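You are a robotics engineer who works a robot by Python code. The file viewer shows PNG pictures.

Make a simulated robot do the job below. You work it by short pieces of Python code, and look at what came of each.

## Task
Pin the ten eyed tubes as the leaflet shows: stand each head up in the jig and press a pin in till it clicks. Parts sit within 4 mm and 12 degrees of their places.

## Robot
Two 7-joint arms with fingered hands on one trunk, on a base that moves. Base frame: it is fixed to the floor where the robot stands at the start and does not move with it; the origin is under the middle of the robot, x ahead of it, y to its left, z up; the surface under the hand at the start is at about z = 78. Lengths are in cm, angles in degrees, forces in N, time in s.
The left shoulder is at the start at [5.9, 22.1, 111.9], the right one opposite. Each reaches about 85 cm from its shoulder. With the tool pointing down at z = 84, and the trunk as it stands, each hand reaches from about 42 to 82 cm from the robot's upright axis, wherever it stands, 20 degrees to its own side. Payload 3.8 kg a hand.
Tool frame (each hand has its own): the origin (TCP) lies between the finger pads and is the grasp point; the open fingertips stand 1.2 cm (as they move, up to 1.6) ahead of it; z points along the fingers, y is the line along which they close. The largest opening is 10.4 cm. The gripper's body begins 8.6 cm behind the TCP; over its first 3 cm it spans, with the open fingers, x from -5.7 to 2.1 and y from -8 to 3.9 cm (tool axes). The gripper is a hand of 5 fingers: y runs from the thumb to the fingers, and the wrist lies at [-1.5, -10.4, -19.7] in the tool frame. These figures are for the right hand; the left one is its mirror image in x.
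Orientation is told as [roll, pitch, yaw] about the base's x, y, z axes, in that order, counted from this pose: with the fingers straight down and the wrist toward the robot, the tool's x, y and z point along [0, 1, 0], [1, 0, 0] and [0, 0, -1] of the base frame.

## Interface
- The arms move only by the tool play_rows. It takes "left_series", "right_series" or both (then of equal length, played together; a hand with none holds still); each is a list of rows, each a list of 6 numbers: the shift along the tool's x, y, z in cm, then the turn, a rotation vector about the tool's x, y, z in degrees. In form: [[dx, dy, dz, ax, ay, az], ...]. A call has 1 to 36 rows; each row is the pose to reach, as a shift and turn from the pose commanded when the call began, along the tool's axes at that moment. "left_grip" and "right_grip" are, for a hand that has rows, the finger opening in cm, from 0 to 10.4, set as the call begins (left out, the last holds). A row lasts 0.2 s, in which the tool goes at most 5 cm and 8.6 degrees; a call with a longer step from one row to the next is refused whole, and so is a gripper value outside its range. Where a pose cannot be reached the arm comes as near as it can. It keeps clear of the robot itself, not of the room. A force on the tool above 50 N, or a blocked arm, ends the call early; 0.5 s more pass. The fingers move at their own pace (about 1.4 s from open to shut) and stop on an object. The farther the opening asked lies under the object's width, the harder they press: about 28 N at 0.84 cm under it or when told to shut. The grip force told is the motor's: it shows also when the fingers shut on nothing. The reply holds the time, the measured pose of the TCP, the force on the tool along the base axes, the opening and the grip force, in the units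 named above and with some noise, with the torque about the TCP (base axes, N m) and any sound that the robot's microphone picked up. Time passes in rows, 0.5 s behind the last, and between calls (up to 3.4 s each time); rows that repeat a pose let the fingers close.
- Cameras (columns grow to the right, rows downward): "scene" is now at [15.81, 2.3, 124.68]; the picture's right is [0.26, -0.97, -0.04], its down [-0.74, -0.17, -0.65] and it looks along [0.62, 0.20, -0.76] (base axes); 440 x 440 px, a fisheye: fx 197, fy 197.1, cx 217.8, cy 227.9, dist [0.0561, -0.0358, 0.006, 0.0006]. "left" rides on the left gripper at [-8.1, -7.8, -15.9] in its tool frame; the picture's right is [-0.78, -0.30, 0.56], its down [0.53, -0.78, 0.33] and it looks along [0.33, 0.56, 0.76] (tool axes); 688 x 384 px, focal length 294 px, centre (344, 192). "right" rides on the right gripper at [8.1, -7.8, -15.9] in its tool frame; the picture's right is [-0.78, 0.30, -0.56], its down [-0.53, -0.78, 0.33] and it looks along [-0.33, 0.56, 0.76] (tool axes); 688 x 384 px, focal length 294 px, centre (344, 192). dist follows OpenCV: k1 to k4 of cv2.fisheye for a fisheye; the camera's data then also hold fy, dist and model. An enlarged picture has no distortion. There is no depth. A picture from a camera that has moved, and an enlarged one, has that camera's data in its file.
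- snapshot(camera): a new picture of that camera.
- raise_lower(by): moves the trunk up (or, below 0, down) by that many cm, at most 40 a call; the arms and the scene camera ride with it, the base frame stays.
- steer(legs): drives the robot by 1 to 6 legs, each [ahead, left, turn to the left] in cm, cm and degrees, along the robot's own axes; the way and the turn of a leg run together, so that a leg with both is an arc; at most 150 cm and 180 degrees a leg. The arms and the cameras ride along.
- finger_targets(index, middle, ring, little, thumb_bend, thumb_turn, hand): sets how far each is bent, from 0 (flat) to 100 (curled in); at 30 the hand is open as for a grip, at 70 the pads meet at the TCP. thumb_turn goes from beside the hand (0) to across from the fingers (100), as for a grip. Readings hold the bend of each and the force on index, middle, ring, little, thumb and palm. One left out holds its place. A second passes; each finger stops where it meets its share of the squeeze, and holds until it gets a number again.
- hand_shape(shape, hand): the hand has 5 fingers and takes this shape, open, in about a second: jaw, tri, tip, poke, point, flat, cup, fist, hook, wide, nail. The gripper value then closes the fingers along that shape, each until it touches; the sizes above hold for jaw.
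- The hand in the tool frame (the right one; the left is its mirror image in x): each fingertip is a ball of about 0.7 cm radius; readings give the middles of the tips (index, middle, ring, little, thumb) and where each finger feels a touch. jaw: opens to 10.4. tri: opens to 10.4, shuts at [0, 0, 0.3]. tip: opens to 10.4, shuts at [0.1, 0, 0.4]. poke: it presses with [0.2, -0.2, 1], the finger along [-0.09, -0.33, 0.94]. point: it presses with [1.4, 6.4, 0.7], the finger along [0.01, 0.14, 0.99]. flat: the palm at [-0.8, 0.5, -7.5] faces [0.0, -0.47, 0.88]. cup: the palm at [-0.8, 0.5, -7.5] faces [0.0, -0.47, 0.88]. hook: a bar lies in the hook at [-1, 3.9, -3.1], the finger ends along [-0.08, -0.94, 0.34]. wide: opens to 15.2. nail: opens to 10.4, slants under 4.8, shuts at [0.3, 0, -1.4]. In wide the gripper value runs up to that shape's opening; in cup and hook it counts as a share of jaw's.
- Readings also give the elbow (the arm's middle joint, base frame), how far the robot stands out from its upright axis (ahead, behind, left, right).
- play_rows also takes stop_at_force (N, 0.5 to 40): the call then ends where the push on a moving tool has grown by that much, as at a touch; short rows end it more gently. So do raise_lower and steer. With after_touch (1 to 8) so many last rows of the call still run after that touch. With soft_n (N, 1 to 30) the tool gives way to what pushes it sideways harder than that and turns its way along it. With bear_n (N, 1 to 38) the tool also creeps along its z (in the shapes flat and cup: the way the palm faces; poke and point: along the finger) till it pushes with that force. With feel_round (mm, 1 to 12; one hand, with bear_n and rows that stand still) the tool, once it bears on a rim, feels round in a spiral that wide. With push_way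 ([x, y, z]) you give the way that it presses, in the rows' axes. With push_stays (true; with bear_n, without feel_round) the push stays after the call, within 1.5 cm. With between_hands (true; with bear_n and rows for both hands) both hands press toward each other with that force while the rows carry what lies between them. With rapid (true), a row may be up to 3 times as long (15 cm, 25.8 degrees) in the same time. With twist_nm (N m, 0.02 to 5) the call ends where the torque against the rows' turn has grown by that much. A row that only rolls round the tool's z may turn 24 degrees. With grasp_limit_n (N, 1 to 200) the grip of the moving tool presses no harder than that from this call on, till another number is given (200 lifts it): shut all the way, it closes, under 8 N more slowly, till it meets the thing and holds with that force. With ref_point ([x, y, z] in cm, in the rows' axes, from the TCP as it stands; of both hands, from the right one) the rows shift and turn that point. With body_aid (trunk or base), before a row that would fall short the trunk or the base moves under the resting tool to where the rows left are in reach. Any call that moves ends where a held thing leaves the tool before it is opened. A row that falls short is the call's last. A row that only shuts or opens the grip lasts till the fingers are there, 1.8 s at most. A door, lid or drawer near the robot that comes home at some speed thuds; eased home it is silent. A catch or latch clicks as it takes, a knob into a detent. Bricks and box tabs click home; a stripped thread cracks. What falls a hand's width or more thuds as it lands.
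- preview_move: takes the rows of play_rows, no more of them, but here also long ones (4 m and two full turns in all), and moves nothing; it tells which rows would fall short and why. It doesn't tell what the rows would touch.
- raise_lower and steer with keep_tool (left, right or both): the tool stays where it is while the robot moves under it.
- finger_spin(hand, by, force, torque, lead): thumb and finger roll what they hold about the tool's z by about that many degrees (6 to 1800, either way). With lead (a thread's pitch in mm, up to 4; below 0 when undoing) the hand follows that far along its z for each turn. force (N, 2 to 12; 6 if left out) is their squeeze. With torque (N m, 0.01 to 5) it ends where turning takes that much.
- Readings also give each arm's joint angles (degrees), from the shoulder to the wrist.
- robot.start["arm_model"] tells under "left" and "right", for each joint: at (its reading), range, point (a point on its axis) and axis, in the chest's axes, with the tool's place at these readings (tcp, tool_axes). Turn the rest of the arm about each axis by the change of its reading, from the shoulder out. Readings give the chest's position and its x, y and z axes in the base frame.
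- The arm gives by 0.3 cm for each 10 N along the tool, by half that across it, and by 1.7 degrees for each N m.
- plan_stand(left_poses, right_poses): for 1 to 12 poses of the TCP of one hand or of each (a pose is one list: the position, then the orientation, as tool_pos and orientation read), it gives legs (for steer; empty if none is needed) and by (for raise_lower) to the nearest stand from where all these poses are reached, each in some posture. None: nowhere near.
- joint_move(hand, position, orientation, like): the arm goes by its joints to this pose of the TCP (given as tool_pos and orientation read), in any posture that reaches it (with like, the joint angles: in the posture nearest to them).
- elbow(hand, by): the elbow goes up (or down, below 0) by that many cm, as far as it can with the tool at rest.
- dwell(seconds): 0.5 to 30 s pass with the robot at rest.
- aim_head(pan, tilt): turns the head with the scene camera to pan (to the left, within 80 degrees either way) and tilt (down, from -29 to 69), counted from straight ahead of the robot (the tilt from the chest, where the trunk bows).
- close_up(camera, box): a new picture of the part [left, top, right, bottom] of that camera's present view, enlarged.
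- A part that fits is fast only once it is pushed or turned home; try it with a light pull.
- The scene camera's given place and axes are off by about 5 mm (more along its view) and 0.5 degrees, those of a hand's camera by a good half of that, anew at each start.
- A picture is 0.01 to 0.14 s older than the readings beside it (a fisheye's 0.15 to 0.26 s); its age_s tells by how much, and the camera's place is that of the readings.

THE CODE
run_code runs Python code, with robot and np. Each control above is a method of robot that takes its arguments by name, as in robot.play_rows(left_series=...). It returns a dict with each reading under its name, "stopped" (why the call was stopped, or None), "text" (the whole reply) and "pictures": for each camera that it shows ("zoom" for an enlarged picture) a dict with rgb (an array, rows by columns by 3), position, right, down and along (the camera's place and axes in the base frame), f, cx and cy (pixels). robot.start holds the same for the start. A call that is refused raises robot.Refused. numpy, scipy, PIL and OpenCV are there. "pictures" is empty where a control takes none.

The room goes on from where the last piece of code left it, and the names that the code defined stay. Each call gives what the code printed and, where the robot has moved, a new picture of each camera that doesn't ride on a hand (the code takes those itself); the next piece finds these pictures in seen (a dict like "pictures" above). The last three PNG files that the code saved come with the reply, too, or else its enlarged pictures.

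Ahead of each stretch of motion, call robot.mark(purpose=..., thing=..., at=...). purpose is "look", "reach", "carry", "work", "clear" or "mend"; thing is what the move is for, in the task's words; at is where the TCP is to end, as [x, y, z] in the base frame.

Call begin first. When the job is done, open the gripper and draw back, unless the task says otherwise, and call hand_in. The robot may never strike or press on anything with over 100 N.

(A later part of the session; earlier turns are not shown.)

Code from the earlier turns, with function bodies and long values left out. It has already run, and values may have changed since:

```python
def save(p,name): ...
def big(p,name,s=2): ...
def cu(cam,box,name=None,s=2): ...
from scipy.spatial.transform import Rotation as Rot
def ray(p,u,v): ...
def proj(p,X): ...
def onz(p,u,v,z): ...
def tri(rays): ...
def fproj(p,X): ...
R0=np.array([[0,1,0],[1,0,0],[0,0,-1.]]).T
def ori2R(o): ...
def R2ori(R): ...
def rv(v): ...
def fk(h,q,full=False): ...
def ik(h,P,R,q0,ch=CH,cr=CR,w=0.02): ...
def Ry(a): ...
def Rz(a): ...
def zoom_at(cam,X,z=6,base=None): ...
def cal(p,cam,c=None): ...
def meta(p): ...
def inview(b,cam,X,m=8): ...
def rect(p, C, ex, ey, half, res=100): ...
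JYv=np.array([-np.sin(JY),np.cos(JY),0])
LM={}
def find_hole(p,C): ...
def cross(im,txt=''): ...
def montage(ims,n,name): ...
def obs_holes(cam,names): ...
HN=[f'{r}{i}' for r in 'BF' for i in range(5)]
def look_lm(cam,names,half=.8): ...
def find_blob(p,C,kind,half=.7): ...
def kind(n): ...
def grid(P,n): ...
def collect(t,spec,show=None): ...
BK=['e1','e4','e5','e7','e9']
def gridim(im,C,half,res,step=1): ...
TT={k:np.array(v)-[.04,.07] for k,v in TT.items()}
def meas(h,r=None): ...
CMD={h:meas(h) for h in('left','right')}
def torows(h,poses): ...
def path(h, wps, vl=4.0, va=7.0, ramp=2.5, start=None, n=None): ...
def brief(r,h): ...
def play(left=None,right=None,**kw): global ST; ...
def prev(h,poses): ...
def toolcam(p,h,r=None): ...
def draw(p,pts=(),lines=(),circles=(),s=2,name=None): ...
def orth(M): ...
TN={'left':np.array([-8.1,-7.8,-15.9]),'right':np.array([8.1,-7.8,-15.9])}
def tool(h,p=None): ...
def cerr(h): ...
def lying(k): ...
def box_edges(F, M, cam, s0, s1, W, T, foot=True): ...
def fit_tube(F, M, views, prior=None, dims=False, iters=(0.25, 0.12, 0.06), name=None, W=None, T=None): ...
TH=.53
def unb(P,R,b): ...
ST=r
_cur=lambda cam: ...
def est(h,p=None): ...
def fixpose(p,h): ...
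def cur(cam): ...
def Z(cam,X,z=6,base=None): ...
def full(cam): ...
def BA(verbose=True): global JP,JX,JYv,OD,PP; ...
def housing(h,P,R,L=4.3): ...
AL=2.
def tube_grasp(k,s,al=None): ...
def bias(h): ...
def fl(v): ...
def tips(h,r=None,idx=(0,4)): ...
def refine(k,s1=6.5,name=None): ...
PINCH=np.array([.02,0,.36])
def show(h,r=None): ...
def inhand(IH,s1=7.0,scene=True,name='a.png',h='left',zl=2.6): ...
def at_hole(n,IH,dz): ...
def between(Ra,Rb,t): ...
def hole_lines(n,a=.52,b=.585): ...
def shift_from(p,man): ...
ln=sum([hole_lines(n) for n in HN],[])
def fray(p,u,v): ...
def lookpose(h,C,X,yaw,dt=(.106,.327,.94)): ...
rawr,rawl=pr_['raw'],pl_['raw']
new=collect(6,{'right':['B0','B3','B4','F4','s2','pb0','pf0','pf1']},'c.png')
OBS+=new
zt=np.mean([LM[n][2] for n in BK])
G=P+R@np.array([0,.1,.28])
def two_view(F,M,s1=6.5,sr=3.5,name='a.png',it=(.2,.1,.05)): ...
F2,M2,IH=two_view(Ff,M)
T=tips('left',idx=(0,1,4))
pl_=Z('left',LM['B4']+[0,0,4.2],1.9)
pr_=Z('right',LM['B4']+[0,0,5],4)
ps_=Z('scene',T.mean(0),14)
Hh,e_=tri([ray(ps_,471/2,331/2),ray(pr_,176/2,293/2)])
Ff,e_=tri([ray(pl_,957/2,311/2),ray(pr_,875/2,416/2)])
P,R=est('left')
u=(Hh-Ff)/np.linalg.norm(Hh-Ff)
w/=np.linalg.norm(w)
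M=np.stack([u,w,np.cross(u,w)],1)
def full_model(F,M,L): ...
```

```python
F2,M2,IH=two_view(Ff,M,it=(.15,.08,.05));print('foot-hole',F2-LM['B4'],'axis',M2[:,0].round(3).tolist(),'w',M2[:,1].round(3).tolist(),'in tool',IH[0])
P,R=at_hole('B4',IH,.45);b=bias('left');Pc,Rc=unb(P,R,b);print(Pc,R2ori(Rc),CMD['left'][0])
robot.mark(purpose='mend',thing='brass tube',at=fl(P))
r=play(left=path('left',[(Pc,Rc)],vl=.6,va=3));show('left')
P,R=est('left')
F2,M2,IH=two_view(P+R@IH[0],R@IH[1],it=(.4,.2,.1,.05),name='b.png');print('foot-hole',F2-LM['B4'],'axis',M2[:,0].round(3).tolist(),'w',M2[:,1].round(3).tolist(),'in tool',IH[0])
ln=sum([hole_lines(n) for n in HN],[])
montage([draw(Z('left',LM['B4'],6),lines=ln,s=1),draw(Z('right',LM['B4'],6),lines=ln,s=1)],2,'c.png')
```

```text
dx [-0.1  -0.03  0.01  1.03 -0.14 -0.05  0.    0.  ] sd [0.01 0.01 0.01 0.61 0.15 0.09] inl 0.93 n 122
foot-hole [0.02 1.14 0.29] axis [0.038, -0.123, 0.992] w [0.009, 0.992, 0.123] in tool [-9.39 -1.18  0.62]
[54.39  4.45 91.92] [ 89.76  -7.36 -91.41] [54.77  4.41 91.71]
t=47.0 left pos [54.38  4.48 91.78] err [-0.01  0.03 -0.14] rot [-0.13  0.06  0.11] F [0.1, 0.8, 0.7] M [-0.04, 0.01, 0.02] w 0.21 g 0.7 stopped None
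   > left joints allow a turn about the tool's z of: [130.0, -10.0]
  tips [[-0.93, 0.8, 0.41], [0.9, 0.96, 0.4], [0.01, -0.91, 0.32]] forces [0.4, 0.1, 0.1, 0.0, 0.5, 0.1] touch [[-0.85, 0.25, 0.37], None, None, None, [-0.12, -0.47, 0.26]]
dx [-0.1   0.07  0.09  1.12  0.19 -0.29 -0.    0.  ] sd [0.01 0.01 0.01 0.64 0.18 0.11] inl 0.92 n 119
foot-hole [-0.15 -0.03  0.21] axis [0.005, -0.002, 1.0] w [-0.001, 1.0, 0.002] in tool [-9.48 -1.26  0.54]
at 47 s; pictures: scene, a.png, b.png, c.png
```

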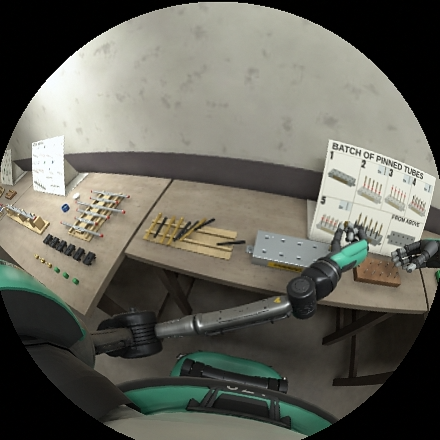

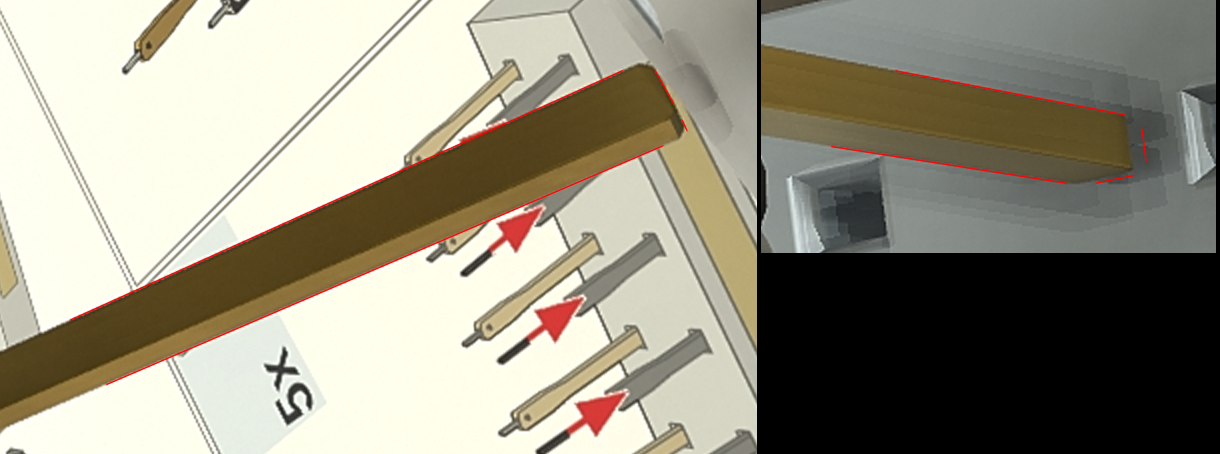

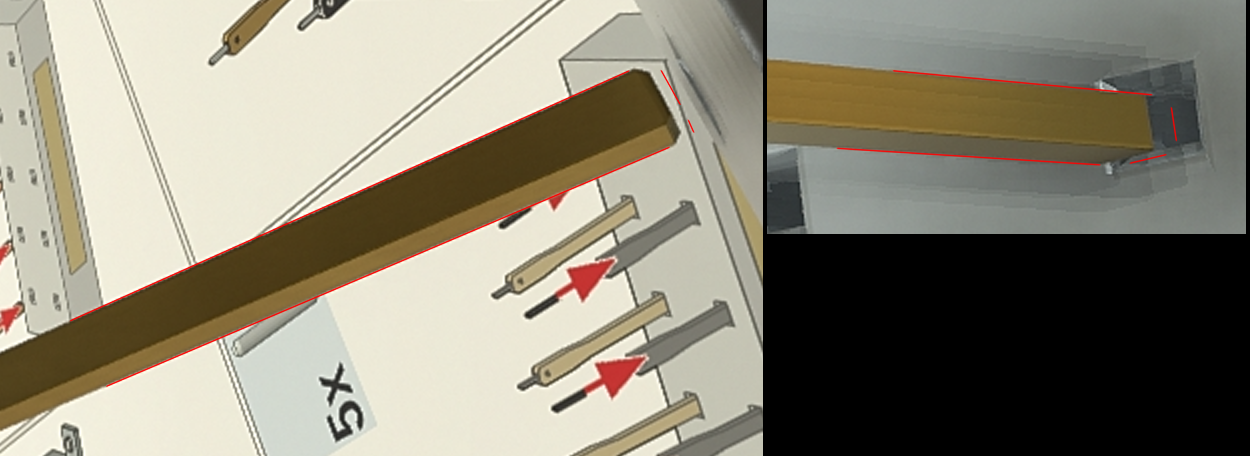

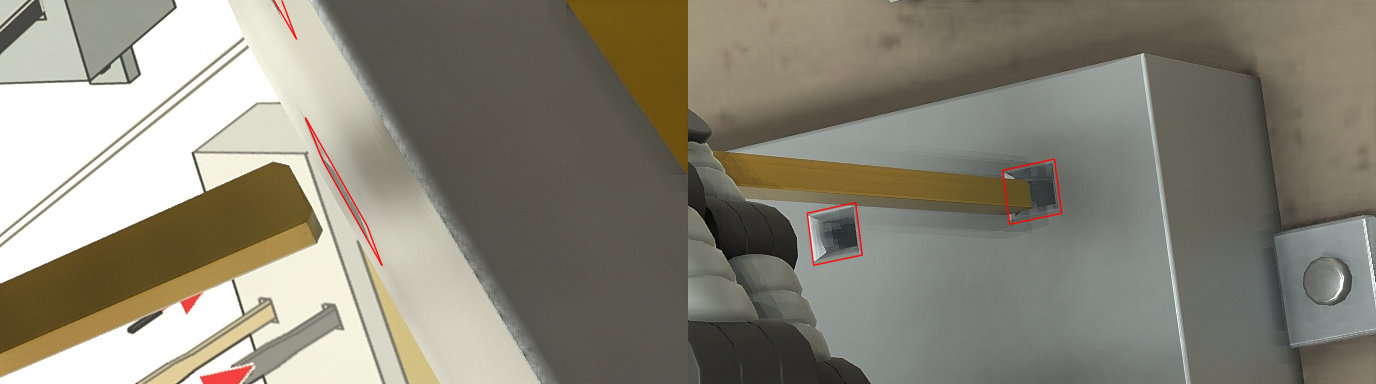

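```python
Pc,Rc=CMD['left'];c0=Pc+[.14,.02,0]
robot.mark(purpose='carry',thing='brass tube',at=fl(c0+[0,0,-3.4]))
r=play(left=[(c0-[0,0,z],Rc) for z in (.05,.25,.55,.85)]);show('left')
P,R=est('left')
F2,M2,IH3=two_view(P+R@IH[0],R@IH[1],it=(.3,.15,.08,.05),name='b.png');print('foot-hole',F2-LM['B4'],'axis',M2[:,0].round(3).tolist(),'in tool',IH3[0])
T=tips('left',idx=(0,1,4))
montage([draw(Z('left',LM['B4'],6),lines=ln,s=1),draw(Z('right',LM['B4'],6),lines=ln,s=1),draw(Z('left',T.mean(0),6),s=1),draw(Z('right',T.mean(0),6),s=1)],2,'c.png')
```

```text
t=48.2 left pos [54.43  4.5  91.27] err [-0.1   0.03  0.2 ] rot [-0.04 -0.04  0.12] F [0.1, -0.6, 0.3] M [0.0, -0.01, 0.02] w 0.21 g 0.5 stopped None
   > left joints allow a turn about the tool's z of: [120.0, -10.0]
  tips [[-0.93, 0.8, 0.41], [0.9, 0.96, 0.4], [0.01, -0.91, 0.32]] forces [0.4, 0.1, 0.0, 0.1, 0.4, 0.0] touch [[-0.78, 0.36, 0.46], None, None, None, [-0.02, -0.42, 0.25]]
dx [ 0.27 -0.05 -0.03  1.42 -0.27  0.34 -0.    0.  ] sd [0.01 0.01 0.01 0.81 0.2  0.12] inl 0.85 n 124
foot-hole [ 0.03 -0.02 -0.15] axis [-0.002, 0.002, 1.0] in tool [-9.22 -1.18  0.57]
at 48 s; pictures: scene, b.png, c.png
```

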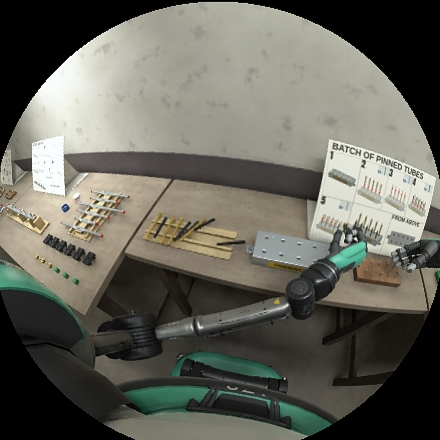

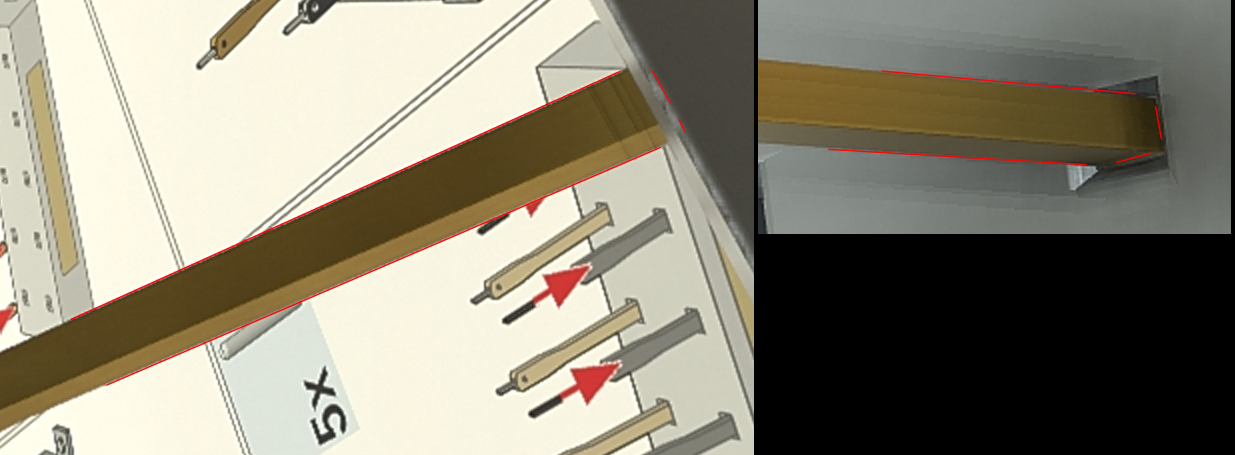

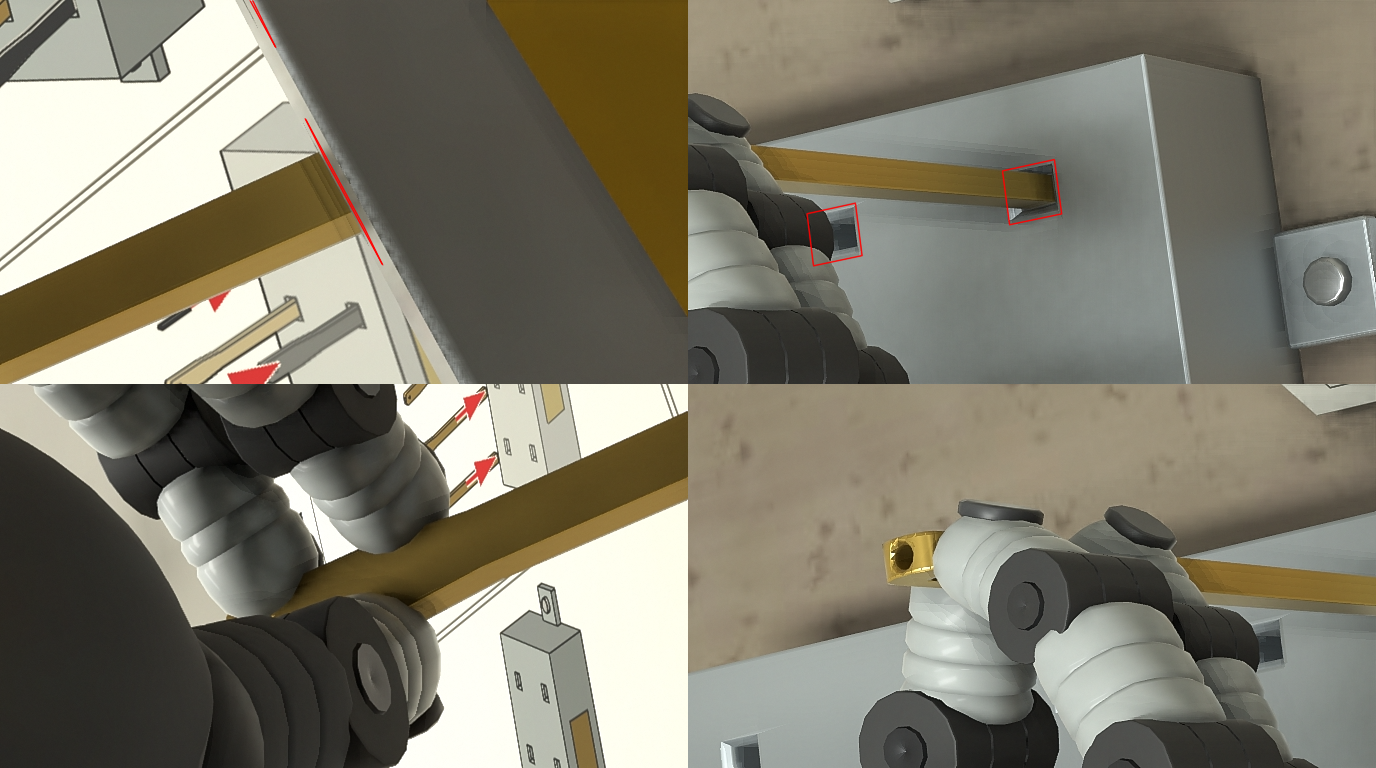

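```python
Pc,Rc=CMD['left']
r=play(left=[(Pc-[0,0,z],Rc) for z in (.15,.4,.7,1.0)]);show('left')
T=tips('left',idx=(0,1,4))
montage([draw(Z('left',LM['B4'],6),lines=ln,s=1),draw(Z('right',LM['B4'],6),lines=ln,s=1),draw(Z('left',T.mean(0),6),s=1),draw(Z('right',T.mean(0),6),s=1)],2,'c.png')
```

```text
t=49.3 left pos [54.39  4.58 90.16] err [-0.14  0.11  0.09] rot [-0.04 -0.04  0.12] F [-0.4, 0.5, 0.2] M [-0.01, -0.01, -0.04] w 0.21 g 0.2 stopped None
   > left joints allow a turn about the tool's z of: [130.0, -10.0]
  tips [[-0.93, 0.8, 0.41], [0.9, 0.96, 0.4], [0.01, -0.91, 0.32]] forces [0.5, 0.1, 0.0, 0.1, 0.5, 0.0] touch [[-0.83, 0.38, 0.4], None, None, None, [-0.11, -0.43, 0.27]]
at 49 s; pictures: scene, c.png
```

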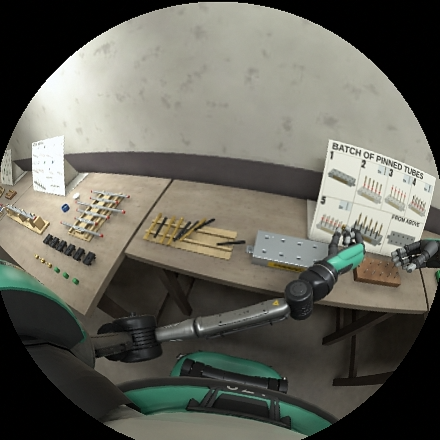

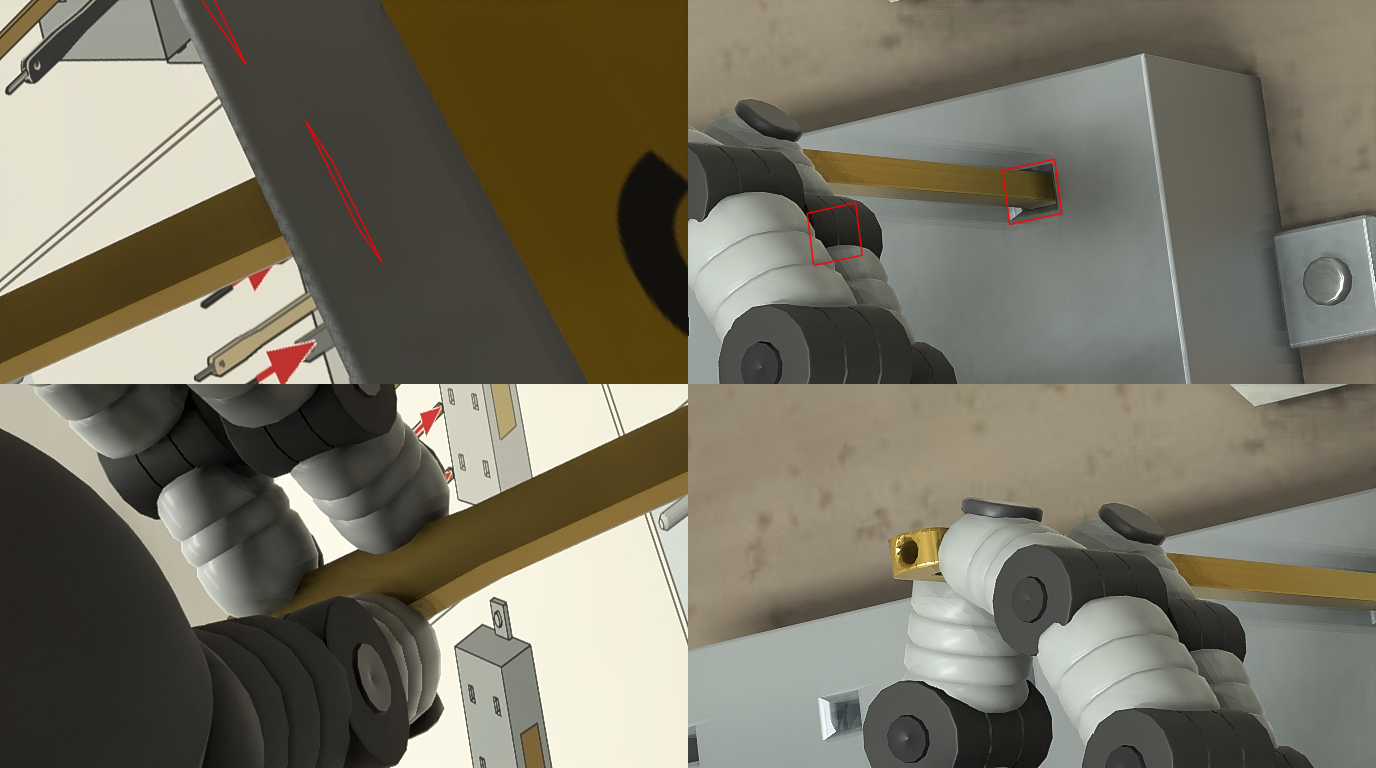

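```python
Pc,Rc=CMD['left']
r=play(left=[(Pc+[.05,-.03,0]-np.array([0,0,z]),Rc) for z in (.3,.8,1.3,1.65,1.8)],stop_at_force=4);show('left')
robot.mark(purpose='clear',thing='brass tube',at=fl(CMD['left'][0]+[-4,0,0]))
r=play(left=[CMD['left']],left_grip=1.7);show('left')
T=tips('left',idx=(0,1,4))
ps_=Z('scene',LM['B4']+[0,0,8],14);pr_=Z('right',LM['B4']+[0,0,8],6)
draw(ps_,pts=[LM['B4']+[0,0,8.05]],name='a.png');draw(pr_,pts=[LM['B4']+[0,0,8.05]],name='b.png');
```

```text
t=50.8 left pos [54.47  4.49 88.25] err [-0.11  0.05 -0.02] rot [-0.14 -0.04  0.12] F [-0.6, -0.1, 0.0] M [0.0, -0.01, 0.0] w 0.2 g 0.7 stopped None
   > left joints allow a turn about the tool's z of: [120.0, 0.0]
  tips [[-0.93, 0.8, 0.41], [0.9, 0.96, 0.4], [0.01, -0.83, 0.28]] forces [0.2, 0.2, 0.0, 0.1, 0.3, 0.1] touch [None, None, None, None, [-0.01, -0.45, 0.27]]
t=51.8 left pos [54.47  4.49 88.25] err [-0.11  0.05 -0.02] rot [-0.04 -0.04  0.12] F [-0.3, -0.2, 0.1] M [0.0, -0.03, 0.01] w 1.67 g 0.1 stopped None
   > left_mean force: [-0.06, -0.05, -0.15]
   > right_mean force: [-0.21, -0.14, 0.16]
   > left joints allow a turn about the tool's z of: [120.0, 0.0]
  tips [[-0.94, 1.65, 0.45], [0.87, 1.67, 0.36], [-0.02, -1.59, 0.32]] forces [0.0, 0.0, 0.1, 0.0, 0.0, 0.0] touch None
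at 52 s; pictures: scene, a.png, b.png
```

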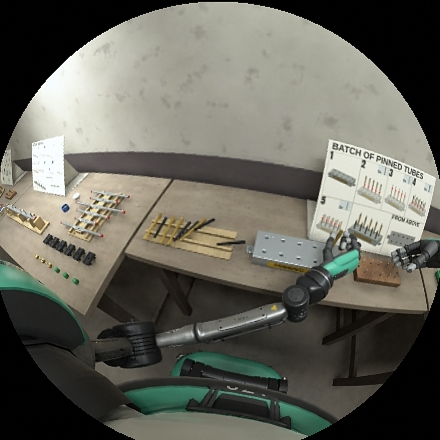

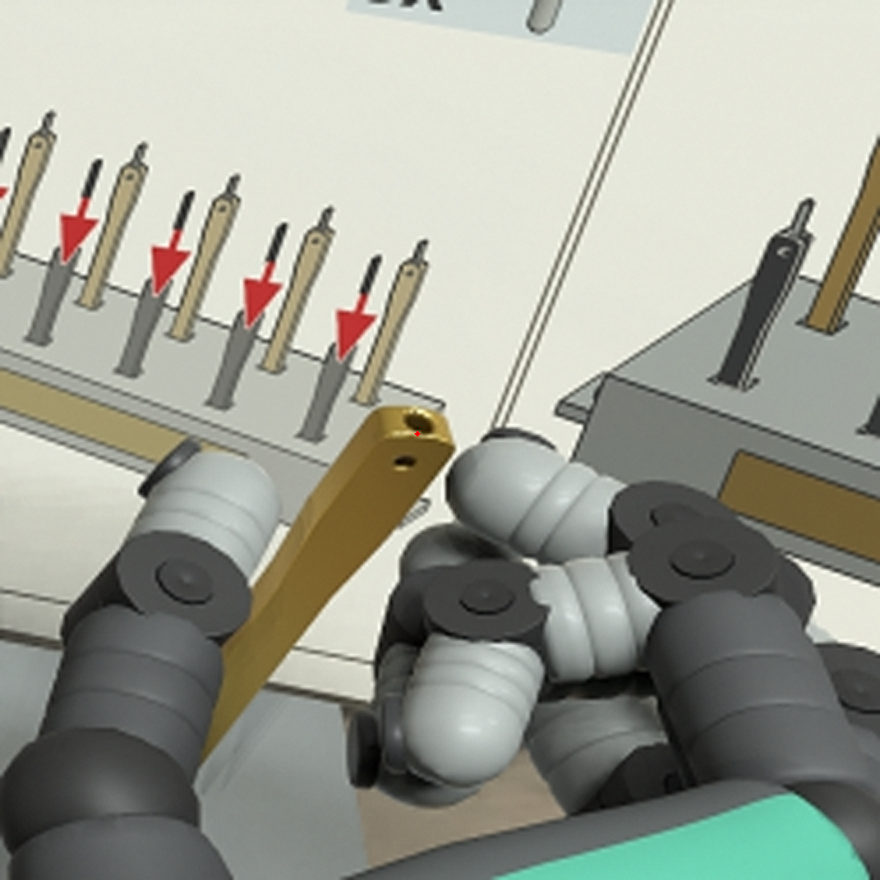

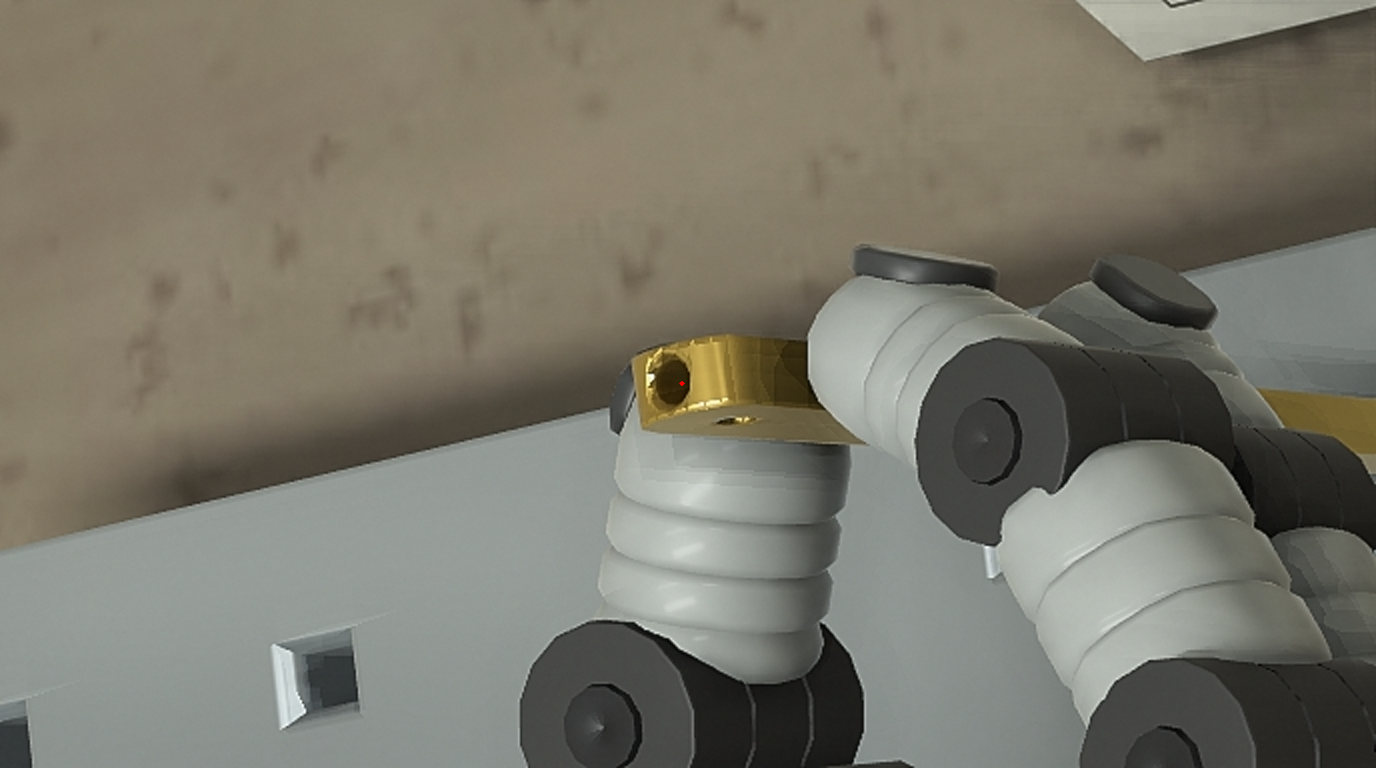

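```python
Hh,e_=tri([ray(ps_,419/2,422/2),ray(pr_,668/2,381/2)]);print('top B4',Hh,Hh-LM['B4'],e_)
d=LM['e1'][:2]-TT[1][0];print('shift',d)
def leave_and_reach(k,s,op=1.4,thing='brass tube',up=2.6):
    Pc,Rc=CMD['left'];P,R=tube_grasp(k,s)
    w=[(Pc+[-3.6,.2,.6],Rc),(np.array([Pc[0]-4,(Pc[1]+P[1])/2-2,91.5]),between(Rc,R,.42)),(P+[-.3,-1.5,up+2.5],between(Rc,R,.95)),(P+[0,0,up],R)]
    pa=path('left',w,vl=4.5,va=8)
    k0=next(i for i,(p,_) in enumerate(pa) if p[0]<Pc[0]-3)
    pv=robot.preview_move(left_series=torows('left',pa))['text'].split('\n')[0];print(len(pa),pv)
    return pa,P,R
pa,P,R=leave_and_reach(3,9.7)
for p,r_ in pa: print(p,'cam',p+r_@TN['left'])
```

```text
top B4 [55.    4.51 90.24] [0.04 0.02 8.18] [0.04, 0.04]
shift [ 0.02 -0.03]
15 every row is in reach
[53.7   4.45 88.38] cam [37.94 11.55 79.42]
[51.09  4.6  88.8 ] cam [35.32 11.7  79.83]
[50.74  8.55 89.89] cam [34.08 15.85 82.94]
[50.66 12.81 90.52] cam [33.27 20.32 86.03]
[50.62 17.   91.01] cam [32.84 24.71 89.05]
[50.59 21.14 91.35] cam [32.79 29.01 91.96]
[50.58 25.21 91.5 ] cam [33.11 33.21 94.65]
[51.02 29.23 91.27] cam [34.23 37.33 96.9 ]
[52.01 33.24 90.7 ] cam [36.24 41.4  98.69]
[53.3  37.19 89.87] cam [ 38.87  45.38 100.06]
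[54.76 41.05 88.79] cam [ 41.94  49.22 100.97]
[56.21 44.74 87.41] cam [ 45.28  52.86 101.34]
[57.3  47.88 85.67] cam [ 48.36  55.92 100.99]
[57.62 49.38 83.71] cam [49.91 57.35 99.71]
[57.68 49.72 82.89] cam [50.3  57.68 99.07]
at 52 s; pictures: scene
```

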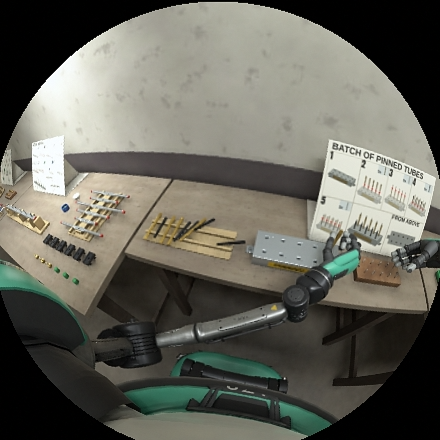

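```python
robot.mark(purpose='reach',thing='brass tube',at=fl(P))
r=play(left=pa);show('left')
F2,M2=refine(3,name='a.png')
T=tips('left',idx=(0,1,4));print(T, F2+9.7*M2[:,0])
draw(Z('left',T.mean(0)-[2,0,2],2.0),name='b.png');
```

```text
t=55.5 left pos [57.56 49.72 82.95] err [-0.12 -0.    0.06] rot [-0.1  -0.2   0.09] F [0.3, -0.5, 0.7] M [-0.02, 0.03, -0.02] w 1.68 g 0.1 stopped None
   > left joints allow a turn about the tool's z of: [110.0, -220.0]
  tips [[-0.94, 1.65, 0.45], [0.87, 1.67, 0.36], [0.04, -1.68, 0.33]] forces [0.0, 0.0, 0.1, 0.0, 0.0, 0.0] touch None
refine 3 [-0.06 -0.07 -0.  ] at head [-0.06 -0.06 -0.  ] dx [-0.06 -0.07 -0.   -0.    0.    0.06 -0.   -0.  ] sd [0.01 0.01 0.   0.01 0.01 0.1 ] inl 0.89 n 81
[[56.59 48.06 82.53]
 [58.4  48.01 82.56]
 [57.63 51.37 82.62]] [57.63 49.67 79.93]
at 55 s; pictures: scene, a.png, b.png
```

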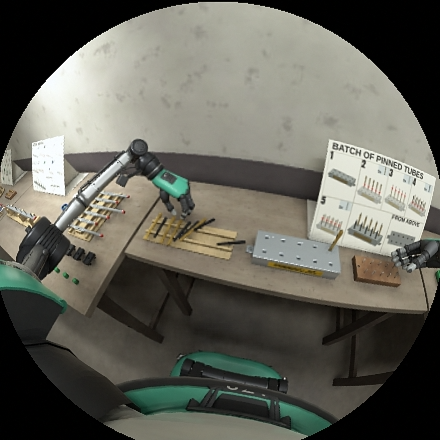

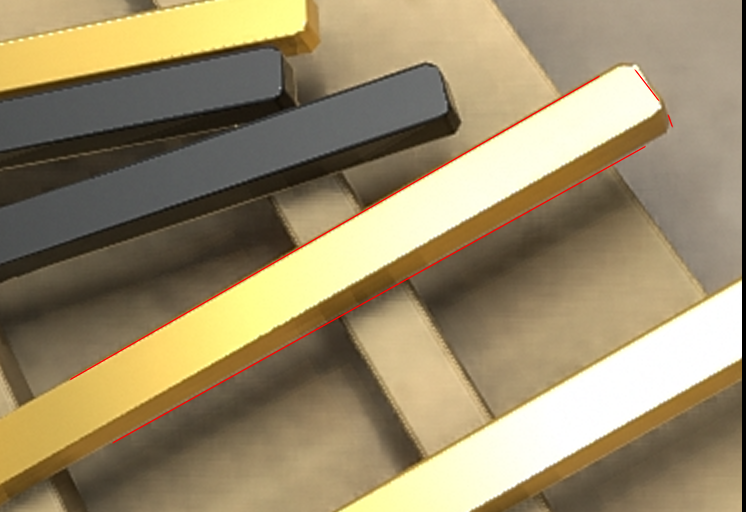

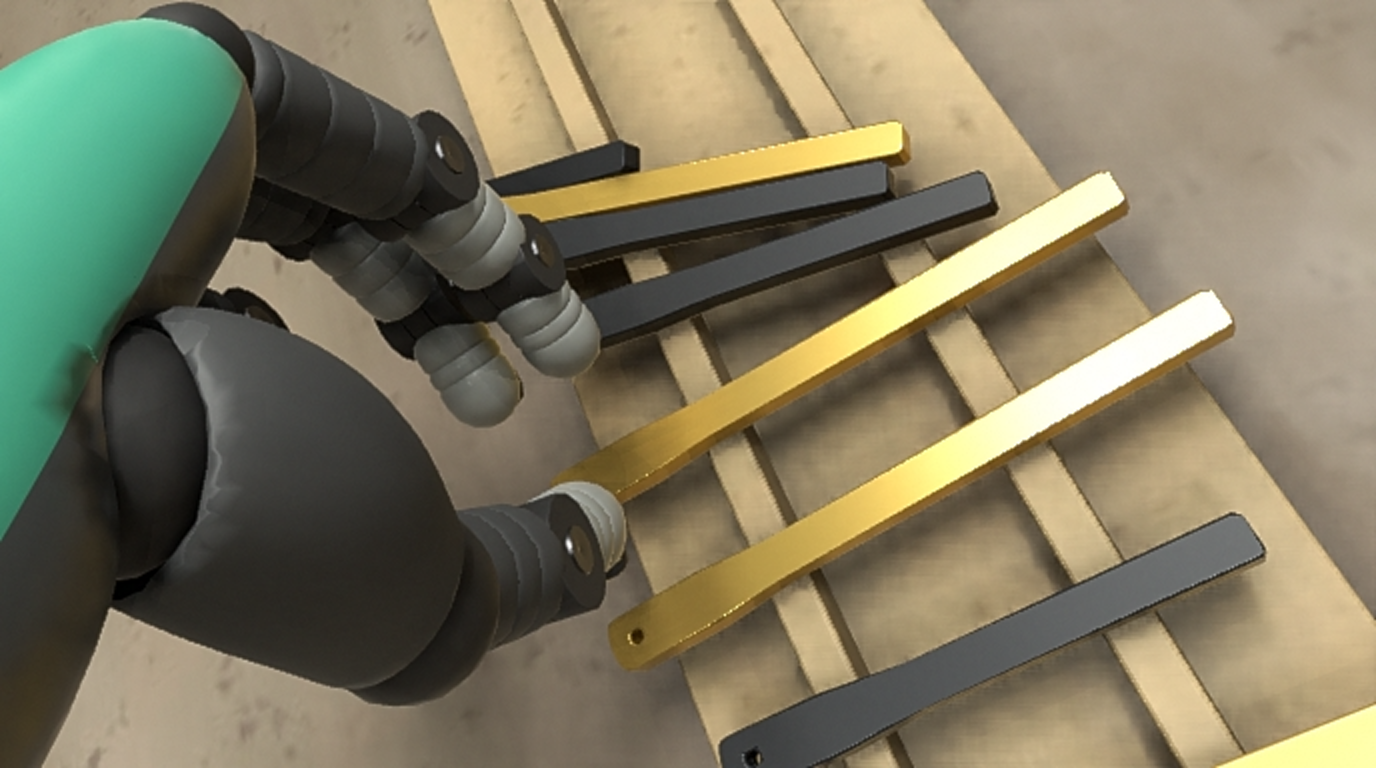

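```python
def grasp(F,M,s,op=1.35,dz=-.06,al=None,close=.4,lim=7,dy=0):
    al=AL if al is None else al
    R=M@Ry(al)@Rz(-90)@R0;P=F+s*M[:,0]+dy*M[:,1]+dz*M[:,2]-R@PINCH
    Pc,Rc=unb(P,R,bias('left'))
    r=play(left=path('left',[(Pc,Rc)],vl=1.3),stop_at_force=4,left_grip=op);show('left')
    if r['stopped']: return None
    r=play(left=[CMD['left']],left_grip=close,grasp_limit_n=lim);show('left')
    Pg,Rg=est('left');IH0=(Rg.T@(F-Pg),Rg.T@M);print('  IH0',IH0[0],IH0[1][:,0])
    return IH0
def carry_path(n,IH,front=False,dz=.7):
    P,R=at_hole(n,IH,dz);Pc,Rc=CMD['left']
    ym=max(P[1]+9,min(Pc[1]-9,(Pc[1]+P[1])/2+1))
    w=[(Pc+[0,0,2.2],Rc),(np.array([(Pc[0]+P[0])/2,ym,P[2]-1.0]),between(Rc,R,.45)),(P+[0,1.2,2.0],between(Rc,R,.98)),(P+[0,0,.9],R),(P,R)]
    pa=path('left',w,vl=4.2,va=7.5)
    ft=np.array([p+r_@IH[0] for p,r_ in pa])
    print(len(pa),robot.preview_move(left_series=torows('left',pa))['text'].split('\n')[0],'min foot z over jig',ft[(ft[:,1]<27.5)&(ft[:,1]>P[1]+1),2].min().round(2),'over rack',ft[2:][ft[2:,1]>27.5,2].min().round(2))
    return pa,P,R
def two_view(F,M,s1=6.5,sr=3.5,name='a.png',it=(.3,.15,.08,.05),ax=.08,s0=.25,foot=True):
    views=[(Z('left',F+(s1/2)*M[:,0],2.8),s0,s1,foot),(Z('right',F+1.5*M[:,0],6),s0,sr,False)]
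    P,R=est('left');sg=-(M.T@(F-P))[0];G=F+sg*M[:,0]
    pr=lambda F_,M_: np.r_[M.T@(F_+sg*M_[:,0]-G)/[ax,.08,.12],np.degrees(Rot.from_matrix(M.T@M_).as_rotvec())/[1.5,3,3]]
    F2,M2,w,t,info=fit_tube(F,M,views,iters=it,name=name,prior=pr);print(info)
    return F2,M2,(R.T@(F2-P),R.T@M2)
def hover_check(n,IH,**kw):
    P,R=est('left')
    F2,M2,IH2=two_view(P+R@IH[0],R@IH[1],name='b.png',**kw)
    print('foot-hole',F2-LM[n],'axis',M2[:,0].round(3).tolist(),'w',M2[:,1].round(3).tolist(),'in tool',IH2[0])
    ln=sum([hole_lines(m) for m in HN],[])
    montage([draw(Z('left',LM[n],6),lines=ln,s=1),draw(Z('right',LM[n],6),lines=ln,s=1)],2,'c.png')
    return F2,M2,IH2
IH0=grasp(F2,M2,9.85)
f=ST['left_finger forces']
if IH0 and min(f[0],f[1])>1.5:
    pa,P,R=carry_path('B3',IH0)
    robot.mark(purpose='carry',thing='brass tube',at=fl(P-[0,0,3.6]))
    r=play(left=pa);show('left')
    F2,M2,IH=hover_check('B3',IH0)
```

```text
t=57.1 left pos [57.82 49.73 80.15] err [-0.06  0.04 -0.03] rot [ 0.07 -0.45  0.02] F [0.5, 1.1, 0.3] M [0.0, -0.01, -0.01] w 1.38 g 0.0 stopped None
   > left joints allow a turn about the tool's z of: [100.0, -230.0]
  tips [[-0.9, 1.41, 0.47], [0.91, 1.45, 0.45], [-0.03, -1.52, 0.23]] forces [0.0, 0.0, 0.1, 0.1, 0.0, 0.1] touch None
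t=58.3 left pos [57.82 49.75 80.16] err [-0.06  0.06 -0.02] rot [ 0.07 -0.45  0.12] F [-0.2, -0.2, 0.4] M [0.0, -0.02, 0.02] w 0.77 g 7.3 stopped None
   > left_mean force: [0.03, -0.21, -0.34]
   > right_mean force: [-0.22, -0.26, 0.12]
   > left joints allow a turn about the tool's z of: [100.0, -230.0]
  tips [[-0.84, 1.06, 0.4], [0.93, 1.09, 0.26], [-0.04, -1.03, 0.26]] forces [2.9, 2.3, 0.1, 0.0, 5.2, 0.1] touch [[-0.78, 0.43, 0.35], [0.89, 0.5, 0.32], None, None, [0.03, -0.32, 0.34]]
  IH0 [-9.89  0.02  0.58] [ 1.    0.   -0.03]
16 every row is in reach min foot z over jig 84.5 over rack 84.48
t=62.0 left pos [54.91  9.06 92.77] err [ 0.13 -0.06  0.11] rot [-0.05 -0.2  -0.07] F [0.7, -0.6, -0.8] M [0.02, -0.01, -0.01] w 0.78 g 7.7 stopped None
   > left joints allow a turn about the tool's z of: [140.0, -20.0]
  tips [[-0.89, 0.99, 0.25], [0.83, 1.05, 0.3], [-0.04, -1.03, 0.26]] forces [2.8, 2.5, 0.0, 0.0, 5.4, 0.1] touch [[-0.85, 0.55, 0.28], [0.78, 0.53, 0.25], None, None, [-0.04, -0.3, 0.33]]
dx [-0.21  0.03 -0.17  0.01 -1.08 -0.09 -0.   -0.  ] sd [0.01 0.01 0.01 0.54 0.16 0.11] inl 0.97 n 116
foot-hole [ 0.23 -0.02  0.57] axis [-0.023, -0.002, 1.0] w [0.023, 1.0, 0.002] in tool [-10.09  -0.01   0.76]
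at 62 s; pictures: scene, b.png, c.png
```

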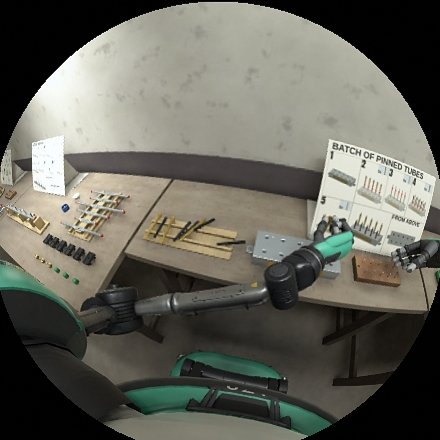

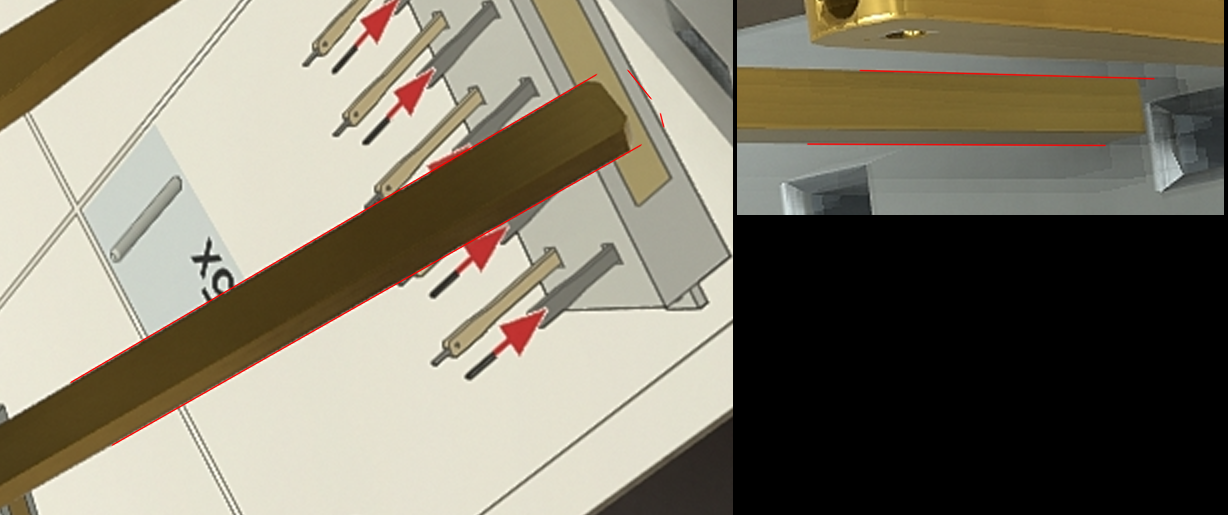

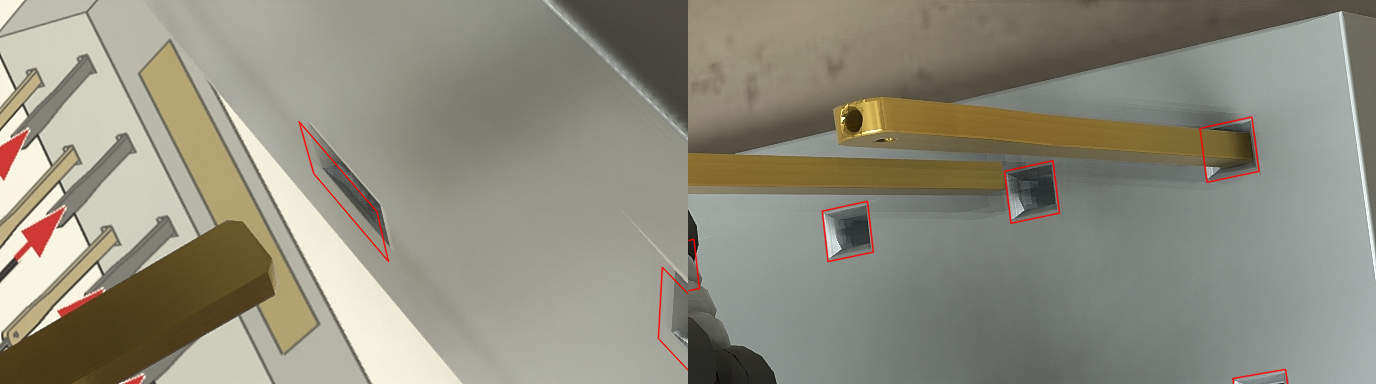

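```python
DEPTH=2.87
def insert(n,IH,hz=None,depth=None):
    depth=DEPTH if depth is None else depth
    P,R=est('left');h=(P+R@IH[0]-LM[n])[2] if hz is None else hz
    IHx=(IH[0]+IH[1][:,0]*(h-(P+R@IH[0]-LM[n])[2]),IH[1])
    b=bias('left');Pc,Rc=unb(*at_hole(n,IHx,h),b);print('  correction',Pc-CMD['left'][0],np.degrees(Rot.from_matrix(Rc@CMD['left'][1].T).as_rotvec()))
    tot=h+depth
    zs=[.1*h,.45*h,.8*h,h+.15,h+.5]
    while zs[-1]+.5<tot-.25: zs.append(zs[-1]+.5)
    zs+=[tot-.1,tot] if zs[-1]<tot-.2 else [tot]
    r=play(left=[(Pc-[0,0,z],Rc) for z in zs],stop_at_force=2.5);show('left')
    P,R=est('left');dep=-(P+R@IHx[0]-LM[n])[2];print('  depth',round(dep,2))
    return dep
dep=insert('B3',IH,hz=.95)
T=tips('left',idx=(0,1,4))
montage([draw(Z('right',LM['B3'],6),s=1),draw(Z('right',T.mean(0),6),s=1)],2,'c.png')
```

```text
correction [-0.    0.04  0.01] [-0.1   1.32  0.07]
t=64.5 left pos [54.68  9.18 88.96] err [-0.1   0.02  0.11] rot [-0.23 -0.42 -0.04] F [0.4, 1.3, 1.4] M [0.0, -0.05, 0.0] w 0.82 g 6.8 stopped None
   > left joints allow a turn about the tool's z of: [140.0, -20.0]
  tips [[-0.84, 0.96, 0.31], [0.91, 0.98, 0.4], [-0.07, -0.98, 0.24]] forces [2.5, 2.8, 0.0, 0.1, 5.4, 0.0] touch [[-0.9, 0.48, 0.32], [0.92, 0.5, 0.35], None, None, [-0.06, -0.39, 0.27]]
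  depth 2.87
at 65 s; pictures: scene, c.png
```

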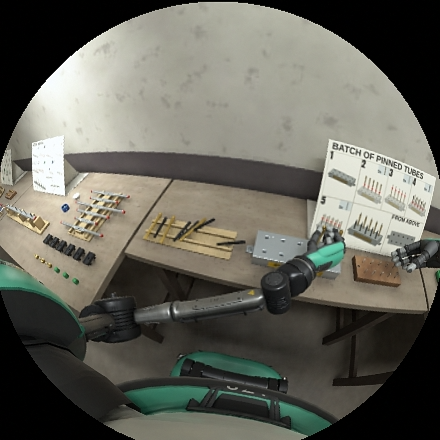

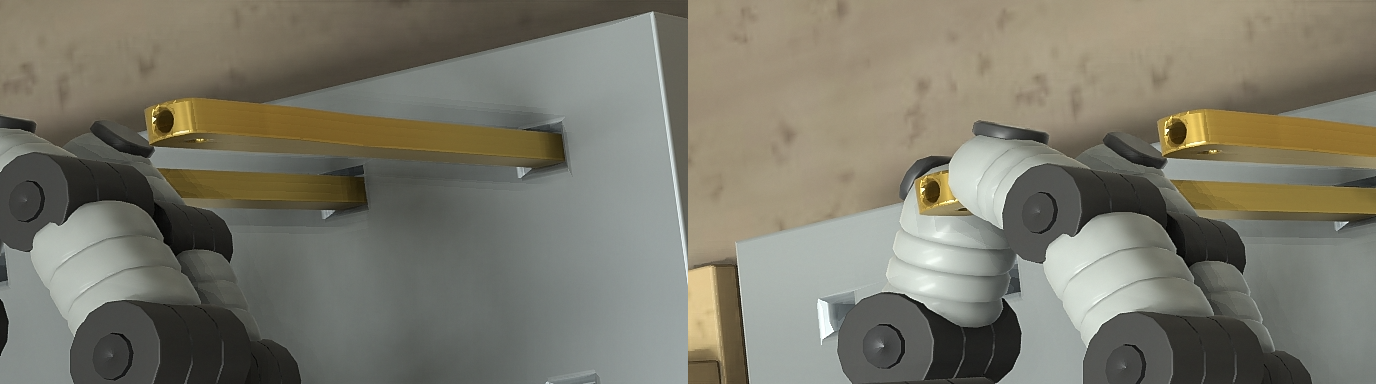

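```python
def droop(IH0,s):
    # the foot sags a little between the fingers
    G=IH0[0]+s*IH0[1][:,0];Q=rv([0,np.degrees(.17/9.9),0]);M=Q@IH0[1]
    return (G-s*M[:,0]+[0.05,0,0],M)
def release_reach(k,s,thing='brass tube'):
    pa,P,R=leave_and_reach(k,s)
    Pc,Rc=CMD['left']
    robot.mark(purpose='clear',thing=thing,at=fl(Pc+[-3.6,0,.6]))
    play(left=[CMD['left']],left_grip=1.7)
    robot.mark(purpose='reach',thing=thing,at=fl(P))
    r=play(left=pa);show('left')
release_reach(2,9.85)
F2,M2=refine(2,name='a.png')
T=tips('left',idx=(0,1,4));print(T, F2+9.85*M2[:,0])
ps_=Z('scene',LM['B3']+[0,-2,6],7);draw(ps_,pts=[LM[n]+[0,0,8.18] for n in('B3','B4')],name='b.png');
```

```text
15 every row is in reach
t=66.1 left pos [54.69  9.17 88.96] err [-0.09  0.01  0.11] rot [-0.23 -0.42 -0.04] F [0.2, 0.7, 0.6] M [-0.01, 0.01, -0.01] w 1.78 g 0.0 stopped None
   > left_mean force: [0.06, 0.03, -0.04]
   > right_mean force: [-0.19, -0.11, -0.02]
   > left joints allow a turn about the tool's z of: [140.0, -20.0]
t=69.6 left pos [57.75 52.72 83.  ] err [-0.    0.13  0.11] rot [-0.3  -0.21 -0.18] F [-0.2, 0.3, -0.1] M [0.03, -0.02, -0.01] w 1.77 g 0.1 stopped None
   > left joints allow a turn about the tool's z of: [100.0, -230.0]
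  tips [[-0.9, 1.54, 0.38], [0.89, 1.5, 0.42], [0.05, -1.64, 0.3]] forces [0.0, 0.0, 0.0, 0.0, 0.0, 0.0] touch None
refine 2 [ 0.05 -0.21 -0.  ] at head [ 0.04  0.   -0.  ] dx [ 0.04 -0.21 -0.   -0.   -0.    1.25 -0.04 -0.  ] sd [0.01 0.01 0.   0.01 0.01 0.09] inl 0.94 n 81
[[56.89 51.16 82.64]
 [58.67 51.23 82.55]
 [57.79 54.35 82.68]] [57.8  52.59 79.93]
at 70 s; pictures: scene, a.png, b.png
```

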